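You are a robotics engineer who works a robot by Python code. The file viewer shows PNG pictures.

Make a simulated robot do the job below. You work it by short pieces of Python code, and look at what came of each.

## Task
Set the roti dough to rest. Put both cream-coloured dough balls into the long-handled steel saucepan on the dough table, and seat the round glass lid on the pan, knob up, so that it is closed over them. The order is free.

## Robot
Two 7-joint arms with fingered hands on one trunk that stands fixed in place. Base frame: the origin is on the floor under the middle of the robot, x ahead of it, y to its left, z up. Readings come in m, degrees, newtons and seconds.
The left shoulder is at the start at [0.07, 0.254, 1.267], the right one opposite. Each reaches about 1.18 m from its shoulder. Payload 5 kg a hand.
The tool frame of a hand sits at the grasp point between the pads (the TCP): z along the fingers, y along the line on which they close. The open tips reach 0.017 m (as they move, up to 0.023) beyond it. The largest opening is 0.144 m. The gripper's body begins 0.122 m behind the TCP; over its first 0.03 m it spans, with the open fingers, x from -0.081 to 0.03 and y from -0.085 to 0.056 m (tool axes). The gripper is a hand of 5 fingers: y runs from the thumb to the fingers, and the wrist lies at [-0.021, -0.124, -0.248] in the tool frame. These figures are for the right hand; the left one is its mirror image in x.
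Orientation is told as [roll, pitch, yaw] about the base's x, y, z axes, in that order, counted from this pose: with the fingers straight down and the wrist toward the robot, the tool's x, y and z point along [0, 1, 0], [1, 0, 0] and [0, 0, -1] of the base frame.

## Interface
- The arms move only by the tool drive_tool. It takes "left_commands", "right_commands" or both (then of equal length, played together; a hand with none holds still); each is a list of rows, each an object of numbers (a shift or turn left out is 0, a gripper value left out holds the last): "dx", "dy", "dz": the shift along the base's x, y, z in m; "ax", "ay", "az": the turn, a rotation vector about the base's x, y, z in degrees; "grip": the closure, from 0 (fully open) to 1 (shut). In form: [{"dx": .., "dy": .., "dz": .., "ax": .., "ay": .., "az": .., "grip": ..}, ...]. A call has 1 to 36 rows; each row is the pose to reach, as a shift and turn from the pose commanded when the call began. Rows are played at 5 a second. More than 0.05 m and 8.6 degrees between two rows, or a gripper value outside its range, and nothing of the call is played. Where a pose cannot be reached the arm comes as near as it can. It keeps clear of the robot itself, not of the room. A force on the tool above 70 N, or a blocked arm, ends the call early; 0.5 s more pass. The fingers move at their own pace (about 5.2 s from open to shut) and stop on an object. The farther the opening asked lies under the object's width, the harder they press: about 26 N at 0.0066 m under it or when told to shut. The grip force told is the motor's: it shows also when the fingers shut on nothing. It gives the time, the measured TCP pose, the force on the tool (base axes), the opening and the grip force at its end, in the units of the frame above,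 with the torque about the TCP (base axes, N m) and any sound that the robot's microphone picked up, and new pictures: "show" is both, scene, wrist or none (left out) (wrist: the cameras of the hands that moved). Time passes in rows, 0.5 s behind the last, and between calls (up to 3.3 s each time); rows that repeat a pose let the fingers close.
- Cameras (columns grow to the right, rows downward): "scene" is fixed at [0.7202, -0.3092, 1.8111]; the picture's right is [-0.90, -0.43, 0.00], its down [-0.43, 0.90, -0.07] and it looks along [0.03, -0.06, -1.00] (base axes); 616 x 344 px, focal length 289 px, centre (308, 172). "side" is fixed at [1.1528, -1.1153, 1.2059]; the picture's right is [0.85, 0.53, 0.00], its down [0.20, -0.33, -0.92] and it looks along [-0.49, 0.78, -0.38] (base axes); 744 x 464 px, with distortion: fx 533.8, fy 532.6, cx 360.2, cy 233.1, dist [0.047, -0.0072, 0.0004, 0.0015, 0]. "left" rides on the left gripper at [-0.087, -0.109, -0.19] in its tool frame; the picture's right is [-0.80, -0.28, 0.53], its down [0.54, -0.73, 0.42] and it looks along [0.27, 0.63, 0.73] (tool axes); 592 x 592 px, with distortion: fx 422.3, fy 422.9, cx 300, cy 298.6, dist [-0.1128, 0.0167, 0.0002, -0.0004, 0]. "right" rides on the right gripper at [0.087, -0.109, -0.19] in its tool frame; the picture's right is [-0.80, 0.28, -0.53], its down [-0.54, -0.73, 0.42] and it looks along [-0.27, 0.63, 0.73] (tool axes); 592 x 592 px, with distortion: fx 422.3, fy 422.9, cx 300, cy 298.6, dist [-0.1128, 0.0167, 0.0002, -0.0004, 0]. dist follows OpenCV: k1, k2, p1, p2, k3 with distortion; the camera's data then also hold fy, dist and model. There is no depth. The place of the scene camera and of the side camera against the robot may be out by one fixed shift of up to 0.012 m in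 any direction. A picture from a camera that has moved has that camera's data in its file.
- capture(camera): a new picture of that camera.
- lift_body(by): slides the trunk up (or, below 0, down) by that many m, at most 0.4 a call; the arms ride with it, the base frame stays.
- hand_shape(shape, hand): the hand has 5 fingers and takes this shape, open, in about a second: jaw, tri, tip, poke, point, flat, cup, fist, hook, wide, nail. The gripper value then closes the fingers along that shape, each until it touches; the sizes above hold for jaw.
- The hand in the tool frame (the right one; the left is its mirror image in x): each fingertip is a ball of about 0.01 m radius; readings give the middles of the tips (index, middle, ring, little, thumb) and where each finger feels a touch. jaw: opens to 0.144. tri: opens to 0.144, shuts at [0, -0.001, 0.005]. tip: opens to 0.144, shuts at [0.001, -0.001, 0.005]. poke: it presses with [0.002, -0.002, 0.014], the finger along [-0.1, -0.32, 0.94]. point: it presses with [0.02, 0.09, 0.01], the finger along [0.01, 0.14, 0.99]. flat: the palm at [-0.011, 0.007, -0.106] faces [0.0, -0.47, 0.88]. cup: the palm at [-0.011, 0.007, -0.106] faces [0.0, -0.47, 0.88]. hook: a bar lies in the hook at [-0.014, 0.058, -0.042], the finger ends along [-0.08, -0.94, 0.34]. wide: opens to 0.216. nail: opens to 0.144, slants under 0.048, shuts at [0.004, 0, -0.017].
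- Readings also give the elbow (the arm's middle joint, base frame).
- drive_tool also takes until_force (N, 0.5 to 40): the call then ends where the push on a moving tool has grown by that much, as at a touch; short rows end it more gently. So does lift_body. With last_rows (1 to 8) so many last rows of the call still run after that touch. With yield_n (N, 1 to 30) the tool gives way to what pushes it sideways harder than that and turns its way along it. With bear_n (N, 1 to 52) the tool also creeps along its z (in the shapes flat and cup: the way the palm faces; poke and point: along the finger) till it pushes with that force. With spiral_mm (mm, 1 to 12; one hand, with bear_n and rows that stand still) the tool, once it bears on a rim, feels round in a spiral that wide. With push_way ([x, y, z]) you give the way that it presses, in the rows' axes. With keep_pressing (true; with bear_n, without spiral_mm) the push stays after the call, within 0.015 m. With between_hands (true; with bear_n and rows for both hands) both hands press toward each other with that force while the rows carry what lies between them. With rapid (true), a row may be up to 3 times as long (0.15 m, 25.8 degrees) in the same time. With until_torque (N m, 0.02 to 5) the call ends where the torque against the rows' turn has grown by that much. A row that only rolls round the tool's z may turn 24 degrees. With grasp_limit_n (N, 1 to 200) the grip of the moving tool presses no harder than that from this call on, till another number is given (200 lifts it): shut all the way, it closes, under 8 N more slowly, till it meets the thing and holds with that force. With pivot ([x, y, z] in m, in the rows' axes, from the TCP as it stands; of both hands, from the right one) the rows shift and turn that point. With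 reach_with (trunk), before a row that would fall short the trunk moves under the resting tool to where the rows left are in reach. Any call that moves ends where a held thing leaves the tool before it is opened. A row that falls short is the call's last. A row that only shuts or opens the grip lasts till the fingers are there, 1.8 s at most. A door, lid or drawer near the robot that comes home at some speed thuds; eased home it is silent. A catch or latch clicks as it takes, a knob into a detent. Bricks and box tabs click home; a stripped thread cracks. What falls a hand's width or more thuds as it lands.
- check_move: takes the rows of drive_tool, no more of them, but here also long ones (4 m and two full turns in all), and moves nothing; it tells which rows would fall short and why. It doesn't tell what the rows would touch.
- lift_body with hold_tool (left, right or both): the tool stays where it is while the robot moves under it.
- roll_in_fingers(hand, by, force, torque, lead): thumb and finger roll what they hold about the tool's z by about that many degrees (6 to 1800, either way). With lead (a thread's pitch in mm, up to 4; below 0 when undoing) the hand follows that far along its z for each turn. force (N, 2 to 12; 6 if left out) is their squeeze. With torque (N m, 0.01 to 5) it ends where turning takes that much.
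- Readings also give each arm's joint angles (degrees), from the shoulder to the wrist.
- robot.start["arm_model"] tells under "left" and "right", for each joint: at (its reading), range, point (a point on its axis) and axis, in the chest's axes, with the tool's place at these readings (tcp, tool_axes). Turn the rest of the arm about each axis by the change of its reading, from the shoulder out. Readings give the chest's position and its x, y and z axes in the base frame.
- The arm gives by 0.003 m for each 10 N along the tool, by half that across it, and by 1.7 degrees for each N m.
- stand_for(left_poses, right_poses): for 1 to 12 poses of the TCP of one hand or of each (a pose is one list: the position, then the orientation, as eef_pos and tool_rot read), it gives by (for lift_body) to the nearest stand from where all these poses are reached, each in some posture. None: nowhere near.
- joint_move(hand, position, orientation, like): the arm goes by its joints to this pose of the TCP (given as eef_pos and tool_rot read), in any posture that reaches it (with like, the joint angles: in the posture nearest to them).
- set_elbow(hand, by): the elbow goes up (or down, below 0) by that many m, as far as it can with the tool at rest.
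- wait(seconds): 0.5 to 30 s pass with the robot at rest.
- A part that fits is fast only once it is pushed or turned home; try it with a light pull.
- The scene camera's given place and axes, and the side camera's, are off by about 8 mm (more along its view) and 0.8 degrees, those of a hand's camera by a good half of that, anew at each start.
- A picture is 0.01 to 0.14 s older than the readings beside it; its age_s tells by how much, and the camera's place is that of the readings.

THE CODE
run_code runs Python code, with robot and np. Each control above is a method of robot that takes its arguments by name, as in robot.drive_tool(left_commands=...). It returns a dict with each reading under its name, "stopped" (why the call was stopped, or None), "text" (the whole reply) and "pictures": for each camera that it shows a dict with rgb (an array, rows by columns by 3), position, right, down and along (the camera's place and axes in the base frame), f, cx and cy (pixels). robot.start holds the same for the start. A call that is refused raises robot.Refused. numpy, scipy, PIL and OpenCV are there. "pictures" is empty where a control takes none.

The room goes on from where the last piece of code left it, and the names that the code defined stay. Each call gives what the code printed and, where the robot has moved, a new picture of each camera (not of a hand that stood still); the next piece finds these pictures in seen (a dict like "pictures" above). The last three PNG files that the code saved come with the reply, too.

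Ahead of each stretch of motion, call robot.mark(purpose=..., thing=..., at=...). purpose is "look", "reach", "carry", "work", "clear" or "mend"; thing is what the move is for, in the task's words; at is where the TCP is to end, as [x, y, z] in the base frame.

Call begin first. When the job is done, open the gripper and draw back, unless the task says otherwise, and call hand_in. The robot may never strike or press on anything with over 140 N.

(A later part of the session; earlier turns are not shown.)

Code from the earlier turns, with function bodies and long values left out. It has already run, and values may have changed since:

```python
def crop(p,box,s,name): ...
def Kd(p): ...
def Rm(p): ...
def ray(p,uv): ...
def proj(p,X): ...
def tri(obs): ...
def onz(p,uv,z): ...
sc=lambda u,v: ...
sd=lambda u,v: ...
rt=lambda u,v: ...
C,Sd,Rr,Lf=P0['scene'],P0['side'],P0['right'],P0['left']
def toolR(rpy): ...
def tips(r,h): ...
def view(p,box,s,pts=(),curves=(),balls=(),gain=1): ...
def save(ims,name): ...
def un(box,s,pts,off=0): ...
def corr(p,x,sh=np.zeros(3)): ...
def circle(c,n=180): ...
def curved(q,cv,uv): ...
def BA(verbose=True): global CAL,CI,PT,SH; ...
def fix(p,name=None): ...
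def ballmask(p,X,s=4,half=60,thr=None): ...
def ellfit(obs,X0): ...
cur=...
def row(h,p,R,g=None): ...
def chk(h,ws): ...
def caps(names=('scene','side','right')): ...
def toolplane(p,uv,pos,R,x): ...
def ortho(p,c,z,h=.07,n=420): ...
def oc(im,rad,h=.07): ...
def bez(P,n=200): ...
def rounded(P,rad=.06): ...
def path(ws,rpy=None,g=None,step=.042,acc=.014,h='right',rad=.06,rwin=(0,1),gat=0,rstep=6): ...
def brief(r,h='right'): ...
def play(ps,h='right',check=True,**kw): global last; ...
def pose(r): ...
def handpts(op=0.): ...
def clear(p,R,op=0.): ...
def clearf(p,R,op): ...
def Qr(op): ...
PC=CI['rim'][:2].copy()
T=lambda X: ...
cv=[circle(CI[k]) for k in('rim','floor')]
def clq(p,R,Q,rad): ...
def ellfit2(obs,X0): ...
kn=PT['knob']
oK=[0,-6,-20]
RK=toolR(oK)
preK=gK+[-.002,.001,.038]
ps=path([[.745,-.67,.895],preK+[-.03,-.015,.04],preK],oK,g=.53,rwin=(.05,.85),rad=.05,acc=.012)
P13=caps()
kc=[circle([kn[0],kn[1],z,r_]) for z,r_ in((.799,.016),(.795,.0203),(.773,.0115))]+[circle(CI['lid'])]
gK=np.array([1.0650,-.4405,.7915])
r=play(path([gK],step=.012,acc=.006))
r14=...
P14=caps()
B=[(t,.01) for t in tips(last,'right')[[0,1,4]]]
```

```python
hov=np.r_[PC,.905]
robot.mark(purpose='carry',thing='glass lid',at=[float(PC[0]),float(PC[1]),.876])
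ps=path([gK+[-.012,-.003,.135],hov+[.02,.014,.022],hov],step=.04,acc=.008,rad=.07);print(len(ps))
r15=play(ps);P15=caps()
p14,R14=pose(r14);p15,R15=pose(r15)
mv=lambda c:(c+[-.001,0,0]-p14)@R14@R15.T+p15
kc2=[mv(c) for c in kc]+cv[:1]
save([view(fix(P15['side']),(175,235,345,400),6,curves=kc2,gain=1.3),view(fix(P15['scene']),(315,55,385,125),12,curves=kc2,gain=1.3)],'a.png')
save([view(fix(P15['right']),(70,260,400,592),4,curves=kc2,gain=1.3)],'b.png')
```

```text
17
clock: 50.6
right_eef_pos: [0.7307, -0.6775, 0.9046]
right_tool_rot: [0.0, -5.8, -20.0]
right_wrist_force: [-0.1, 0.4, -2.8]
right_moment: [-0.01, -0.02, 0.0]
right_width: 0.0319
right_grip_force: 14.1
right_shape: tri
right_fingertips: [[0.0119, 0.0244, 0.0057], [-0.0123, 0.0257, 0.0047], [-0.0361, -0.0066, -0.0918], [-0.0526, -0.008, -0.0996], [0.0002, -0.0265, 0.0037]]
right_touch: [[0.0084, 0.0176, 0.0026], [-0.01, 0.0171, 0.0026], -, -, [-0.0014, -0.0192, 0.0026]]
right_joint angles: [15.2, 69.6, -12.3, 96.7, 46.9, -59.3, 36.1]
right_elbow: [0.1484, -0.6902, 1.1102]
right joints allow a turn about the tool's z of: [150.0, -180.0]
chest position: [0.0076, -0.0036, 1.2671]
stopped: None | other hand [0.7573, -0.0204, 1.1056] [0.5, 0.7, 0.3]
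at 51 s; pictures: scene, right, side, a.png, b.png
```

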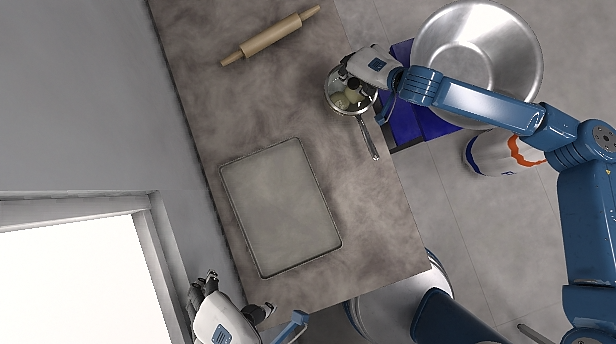

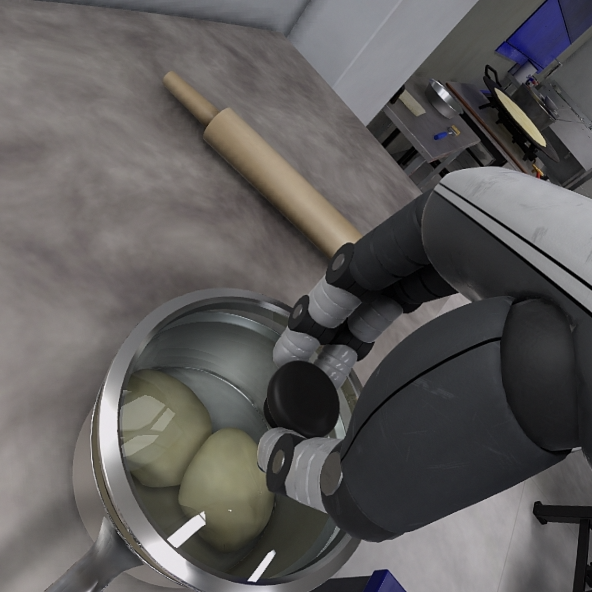

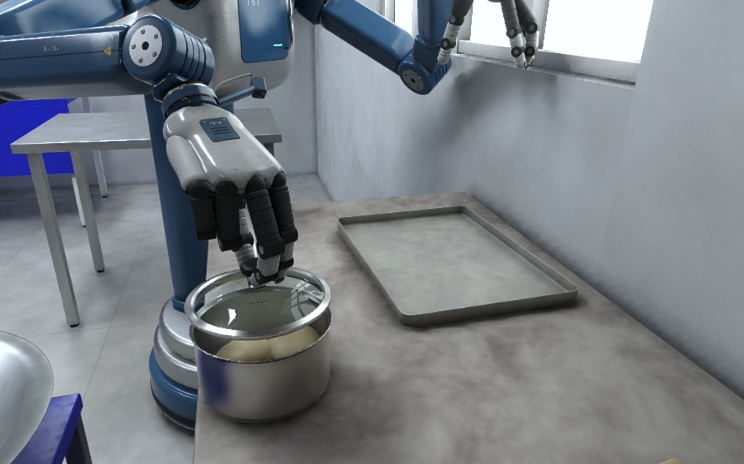

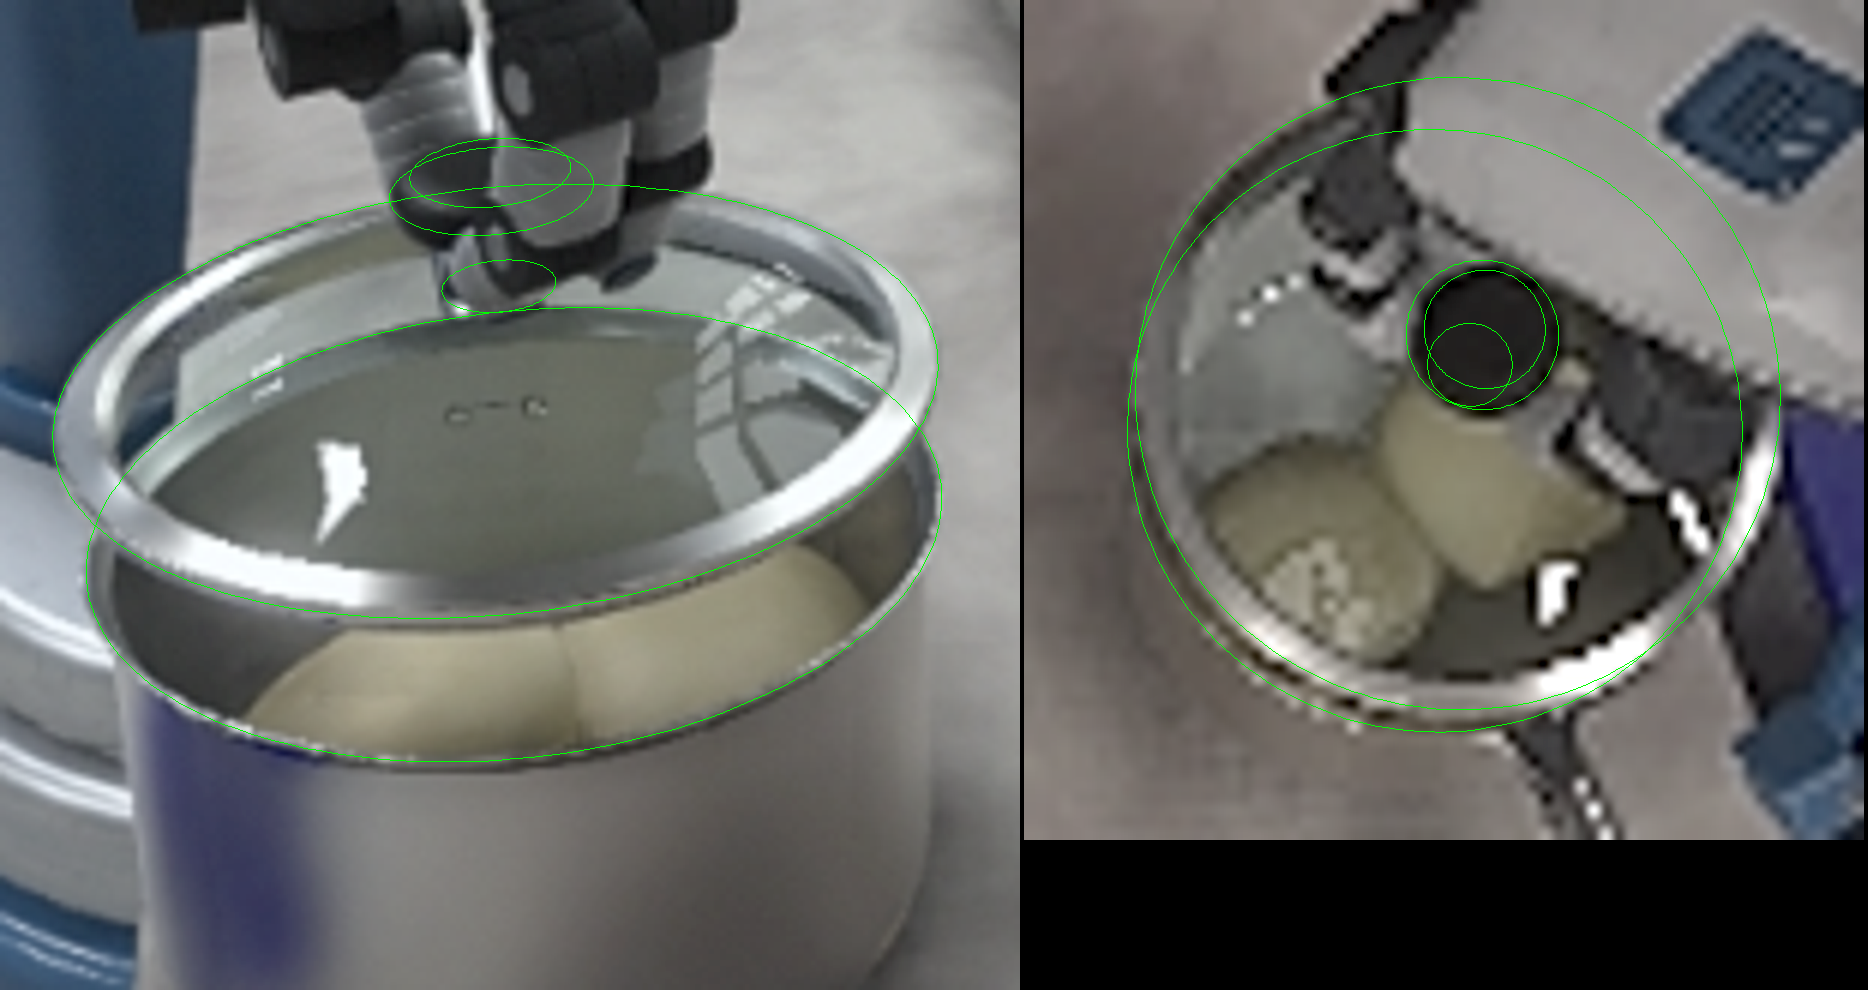

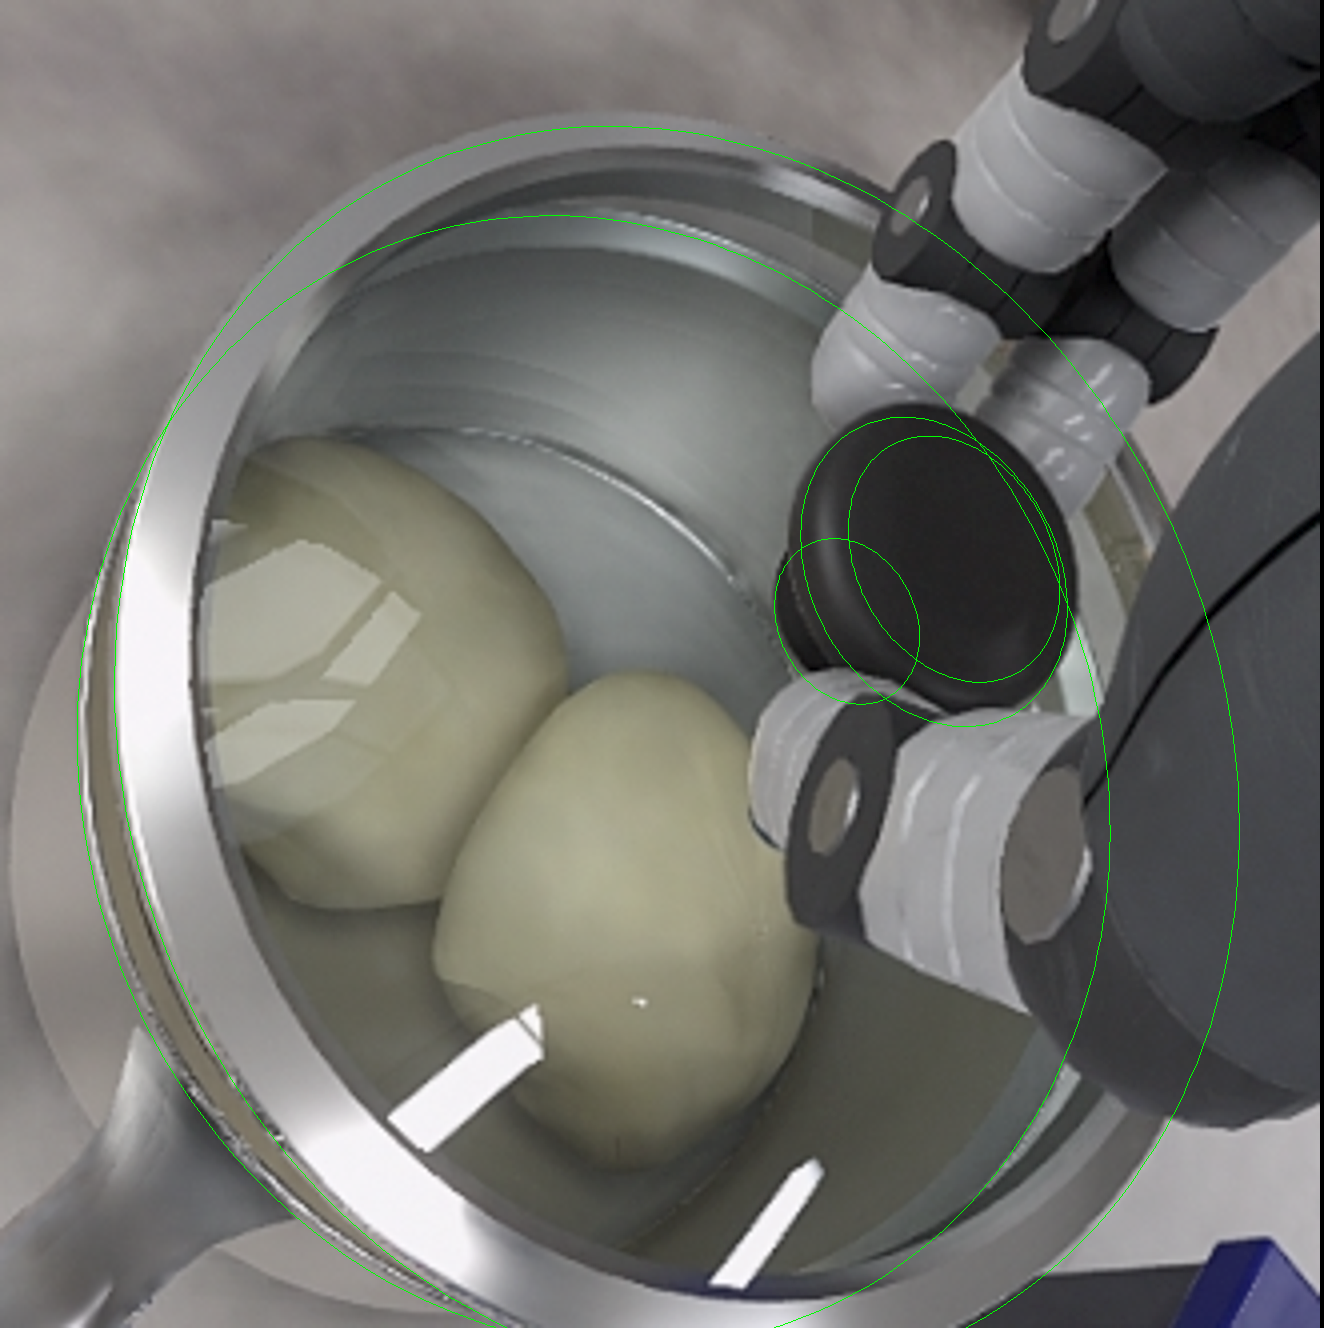

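```python
lc=mv(np.array([CI['lid'][:3]]))[0];print(lc,PC)
d=np.r_[PC-lc[:2],0]
tgt=hov+d;tgt[2]=.869
robot.mark(purpose='carry',thing='glass lid',at=[float(tgt[0]),float(tgt[1]),.875])
ps=[(np.r_[tgt[:2],z],RK,None) for z in(.900,.895,.890,.886,.883,.880,.878,.876,.874,.872,.870,.868)]
r16=play(ps,until_force=5);P16=caps()
p15,R15=pose(r16)
kc2=[mv(c) for c in kc[1:2]+kc[3:]]
print(mv(np.array([CI['lid'][:3]]))[0])
save([view(fix(P16['side']),(175,255,345,420),6,gain=1.3),view(fix(P16['scene']),(315,55,385,125),12,curves=[circle([*PC,.836,.0896])],gain=1.3)],'a.png')
save([view(fix(P16['right']),(70,260,400,592),4,gain=1.3)],'b.png')
```

```text
[ 0.73008177 -0.6785009   0.86557018] [ 0.73208711 -0.67817028]
clock: 53.0
right_eef_pos: [0.7329, -0.6776, 0.8778]
right_tool_rot: [0.0, -5.7, -20.0]
right_wrist_force: [0.7, -1.1, -2.5]
right_moment: [0.03, -0.02, -0.04]
right_width: 0.032
right_grip_force: 13.8
right_shape: tri
right_fingertips: [[0.0119, 0.0244, 0.0057], [-0.0123, 0.0257, 0.0047], [-0.0361, -0.0066, -0.0918], [-0.0526, -0.008, -0.0996], [0.0002, -0.0265, 0.0037]]
right_touch: [[0.0082, 0.0169, 0.0038], [-0.0095, 0.0188, 0.0025], -, -, [-0.0013, -0.0187, 0.0018]]
right_joint angles: [14.5, 67.9, -13.0, 95.3, 45.2, -57.7, 36.0]
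right_elbow: [0.1475, -0.6811, 1.0993]
right joints allow a turn about the tool's z of: [90.0, -180.0]
chest position: [0.0082, -0.0039, 1.2656]
stopped in row 10 (right hand): the force on the tool changed by as much as was asked; the commanded pose now lies on the row's line, as far along as the tool got
stopped: stopped in row 10 (right hand): the force on the tool changed by as much as was asked; the commanded pose now lies on the row's line, as far along as the tool got | other hand [0.7576, -0.0202, 1.1056] [-0.2, 0.3, 0.4]
[ 0.73221776 -0.6785776   0.83877066]
at 53 s; pictures: scene, right, side, a.png, b.png
```

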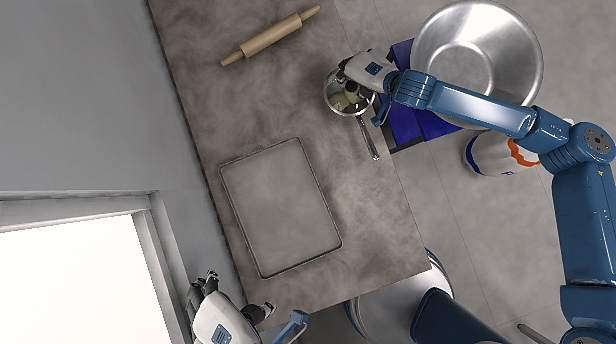

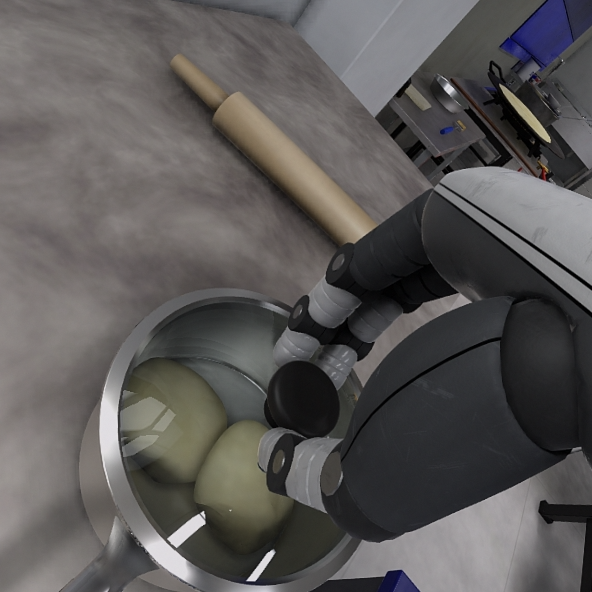

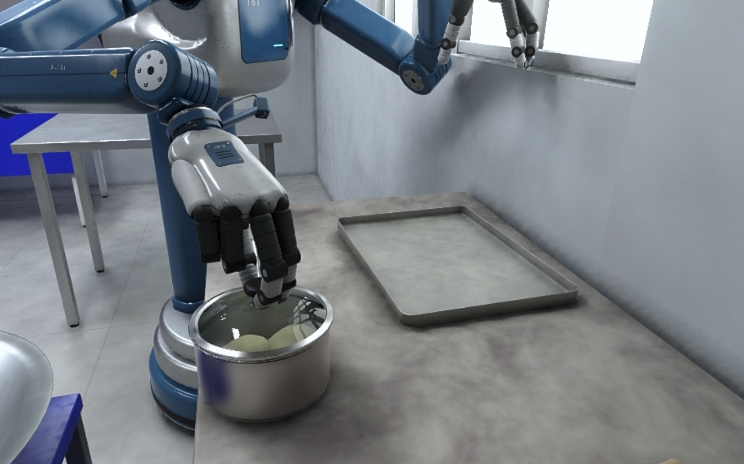

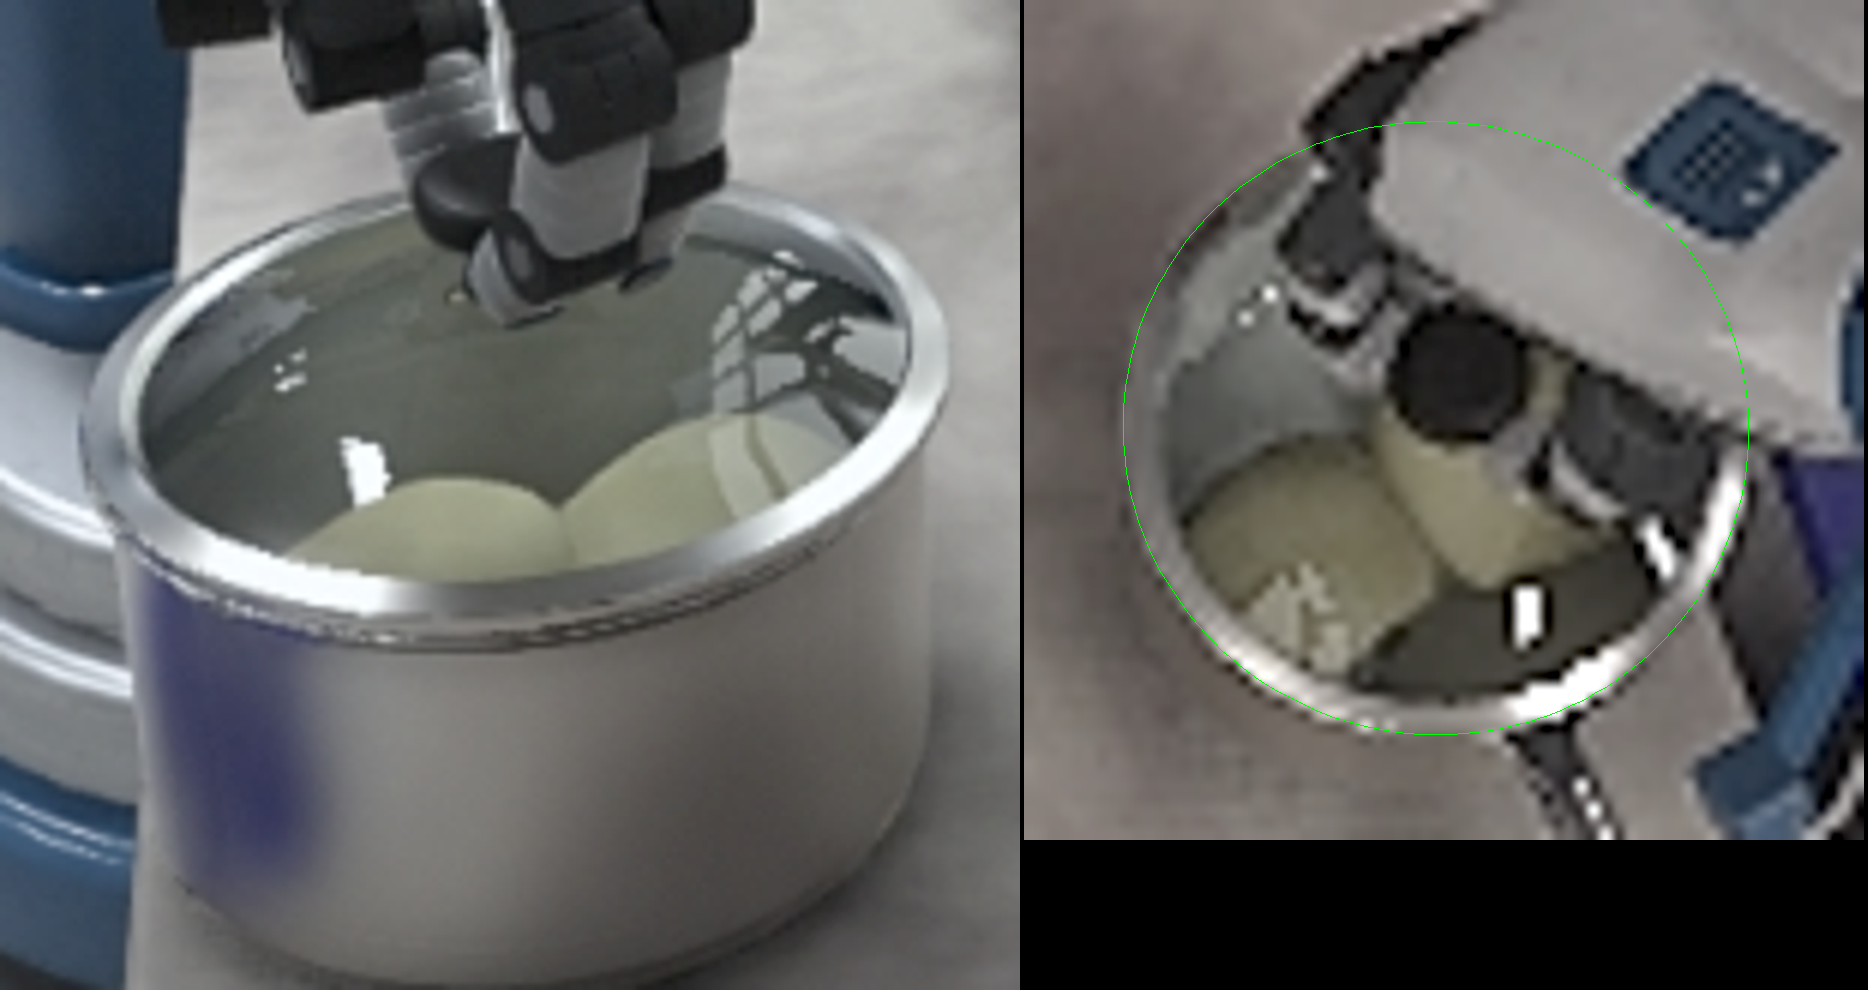

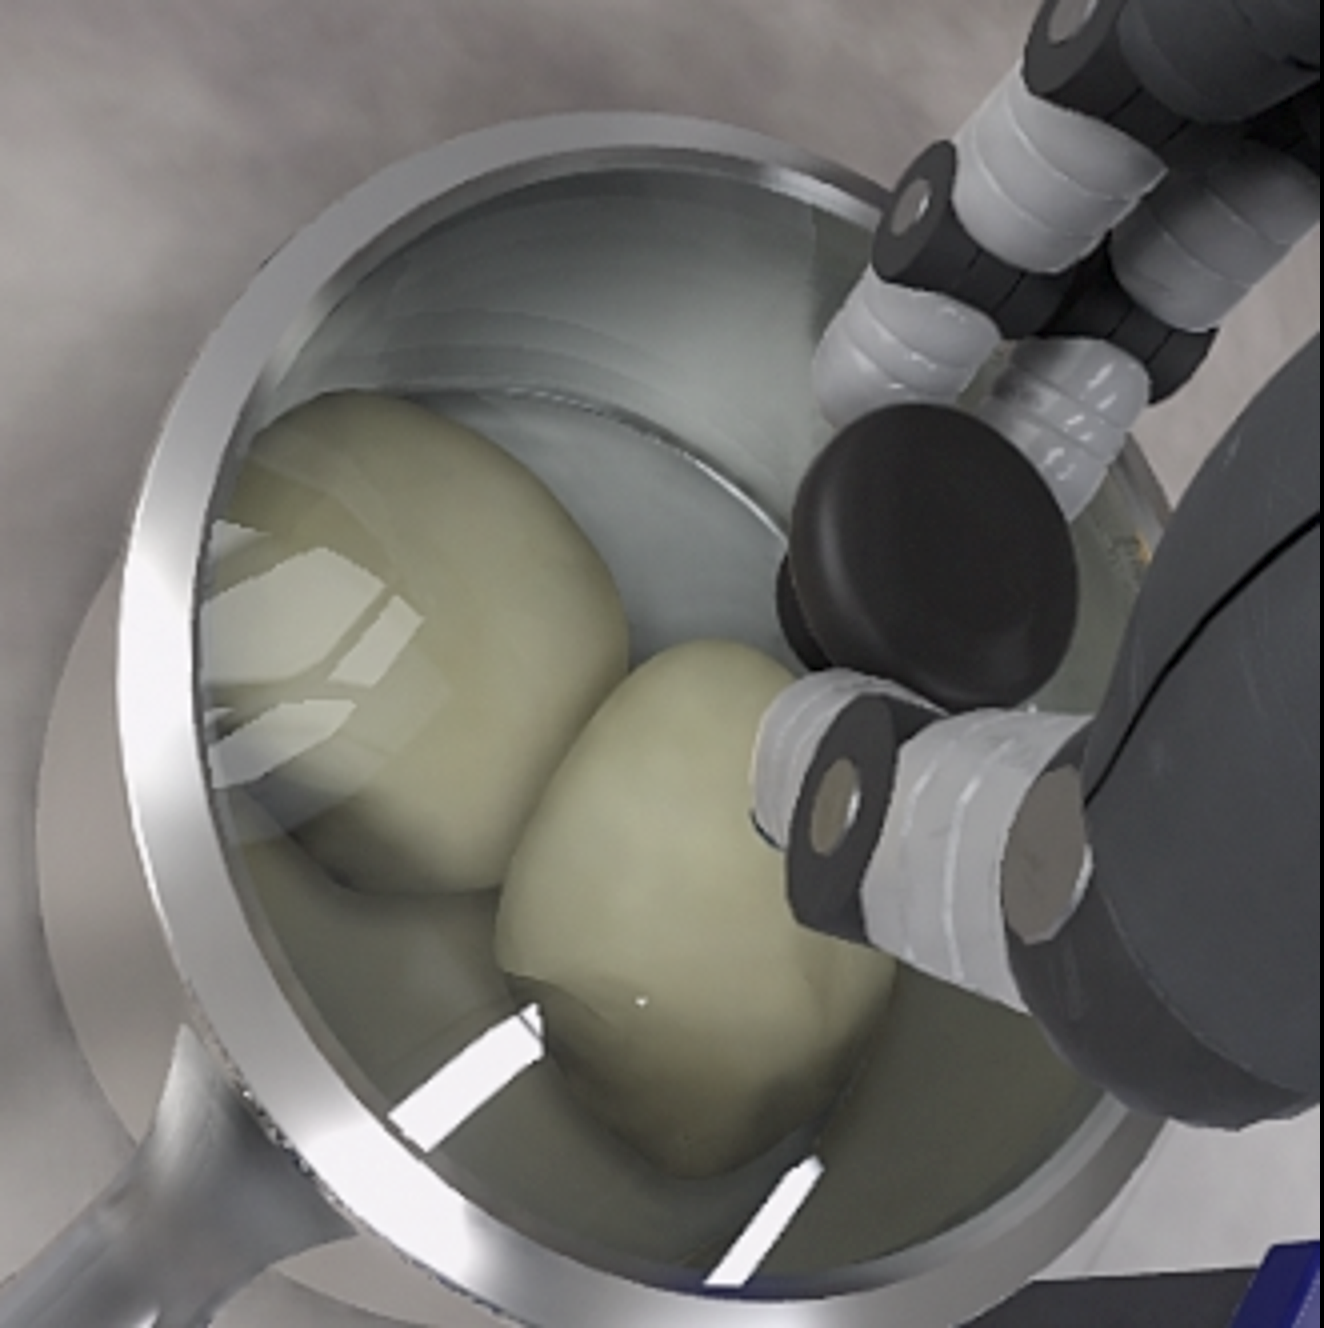

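```python
cur['right'][1]=RK
c0=cur['right'][0].copy();c1=c0+[0,0,-.0015]
end=np.array([.66,-.66,1.0])
robot.mark(purpose='clear',thing='glass lid',at=end.tolist())
ps=[(c1,RK,None),(c1,RK,.52)]
sv=cur['right'];cur['right']=[c1,RK];ps+=path([c1+[0,0,.08],end],step=.035,acc=.007,rad=.04);cur['right']=sv
r17=play(ps);P17=caps()
lcv=[circle([*PC,.8365,.0896]),circle([*PC,.8365+.0427,.0203])]
save([view(fix(P17['side']),(175,255,345,425),5,gain=1.3),view(fix(P17['side']),(175,255,345,425),5,curves=lcv,gain=1.3)],'a.png')
save([view(fix(P17['right']),(80,200,400,520),3,curves=lcv,gain=1.3),view(fix(P17['scene']),(315,55,385,125),12,curves=lcv,gain=1.3)],'b.png')
save([view(C,(190,0,440,300),3),view(P17['scene'],(190,0,440,300),3)],'c.png')
```

```text
clock: 57.0
right_eef_pos: [0.661, -0.6609, 1.0017]
right_tool_rot: [0.0, -6.0, -20.1]
right_wrist_force: [0.2, 0.5, 0.2]
right_moment: [0.0, 0.04, -0.02]
right_width: 0.0688
right_grip_force: 0.1
right_shape: tri
right_fingertips: [[0.0113, 0.044, 0.0059], [-0.0131, 0.0451, 0.0061], [-0.0347, -0.0099, -0.0789], [-0.0518, -0.0121, -0.0878], [0.0001, -0.0457, 0.0044]]
right_joint angles: [-9.4, 77.4, 15.9, 110.0, 53.6, -65.4, 40.1]
right_elbow: [0.0888, -0.7116, 1.1733]
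right joints allow a turn about the tool's z of: [70.0, -200.0]
chest position: [0.0066, -0.0048, 1.2679]
stopped: None | other hand [0.7571, -0.0205, 1.1058] [0.2, -0.1, -0.2]
at 57 s; pictures: scene, right, side, a.png, b.png, c.png
```

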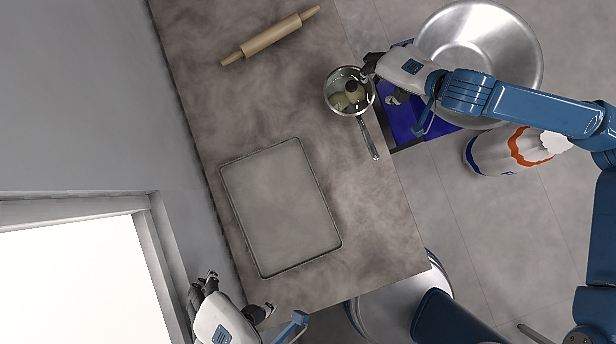

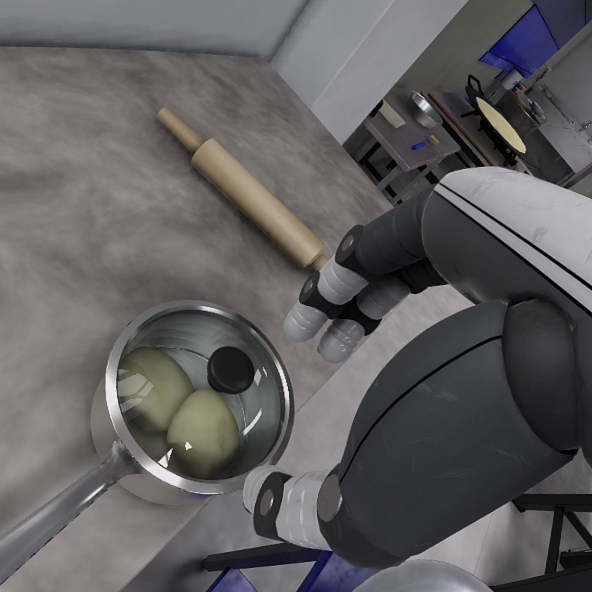

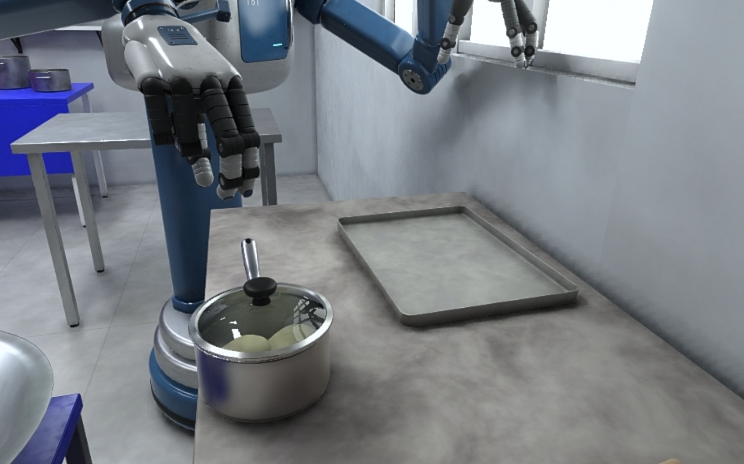

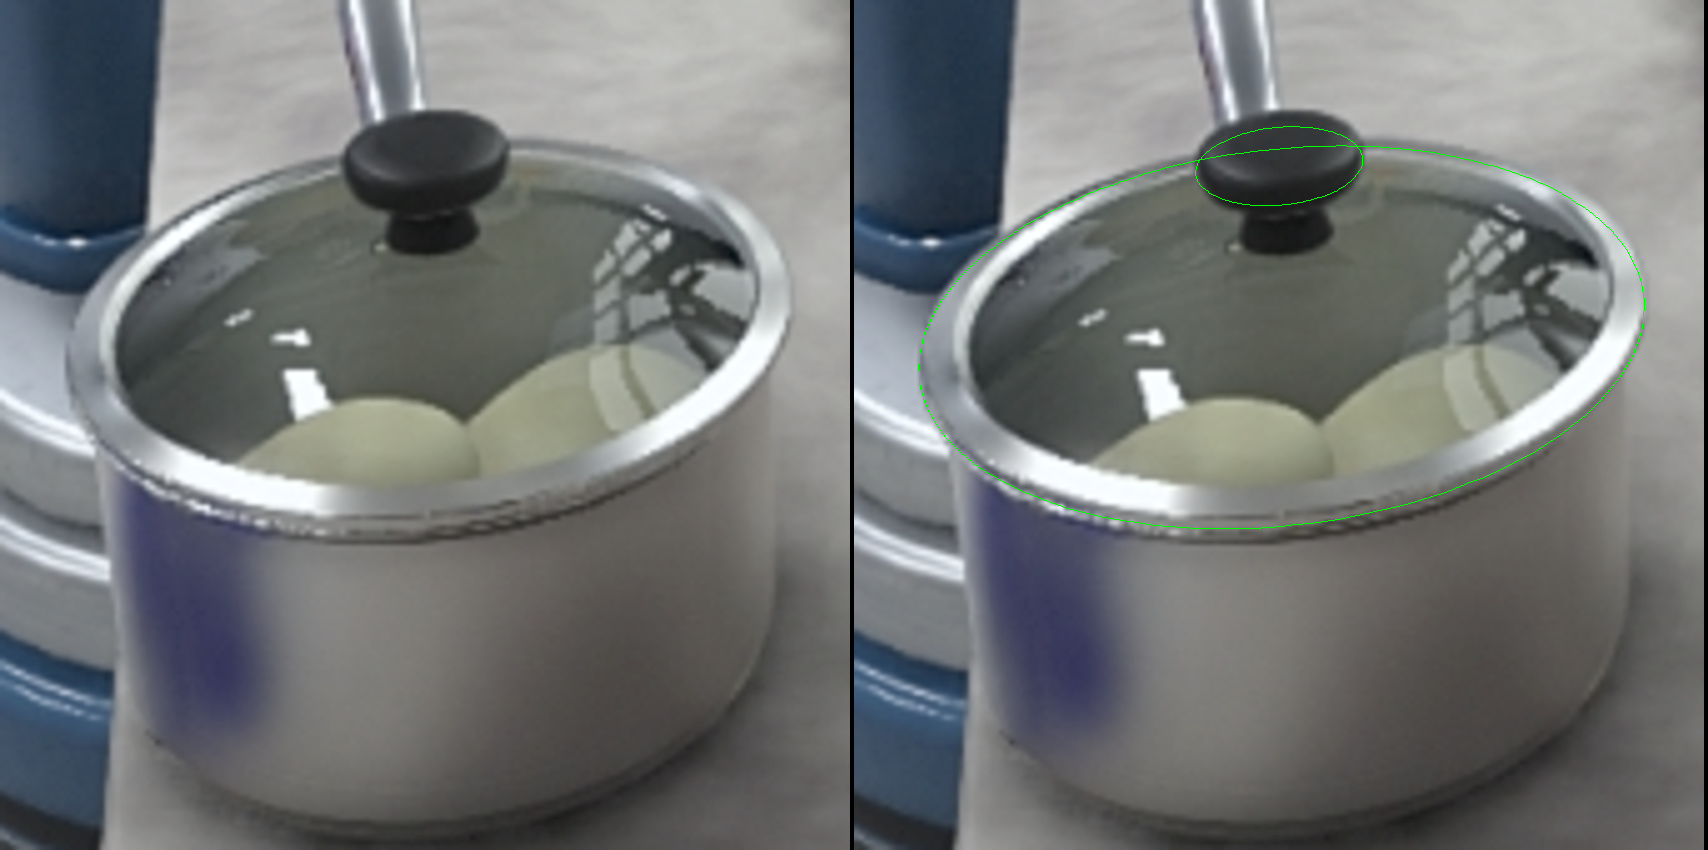

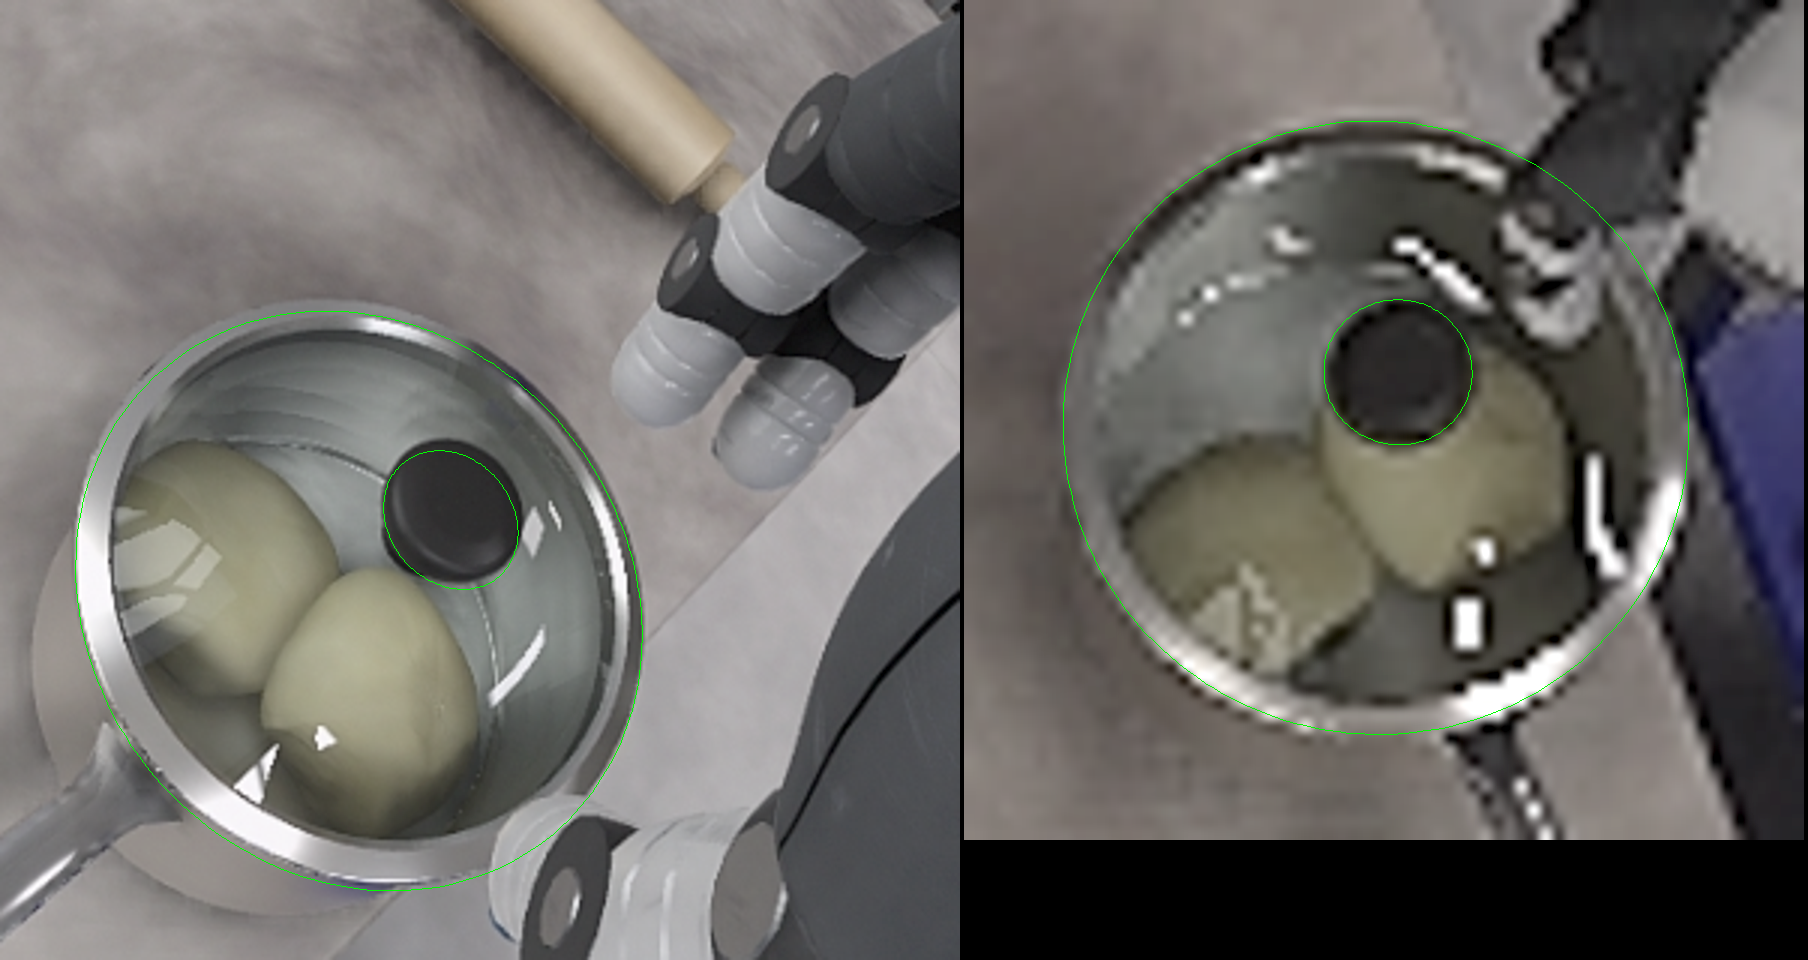

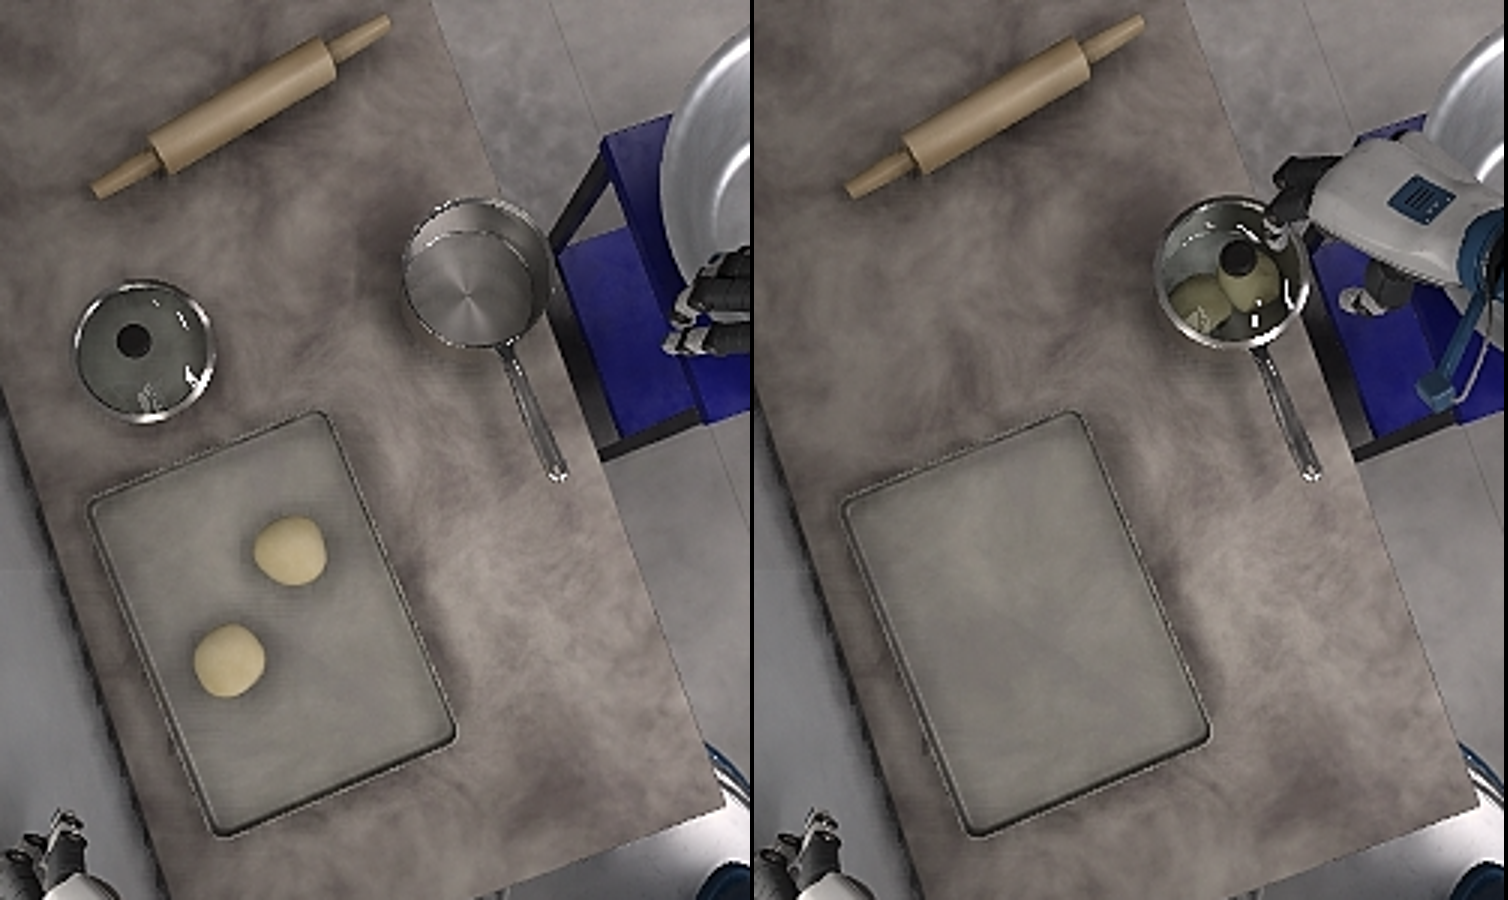

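Request:
hand_in()

```text
Handed in.
```

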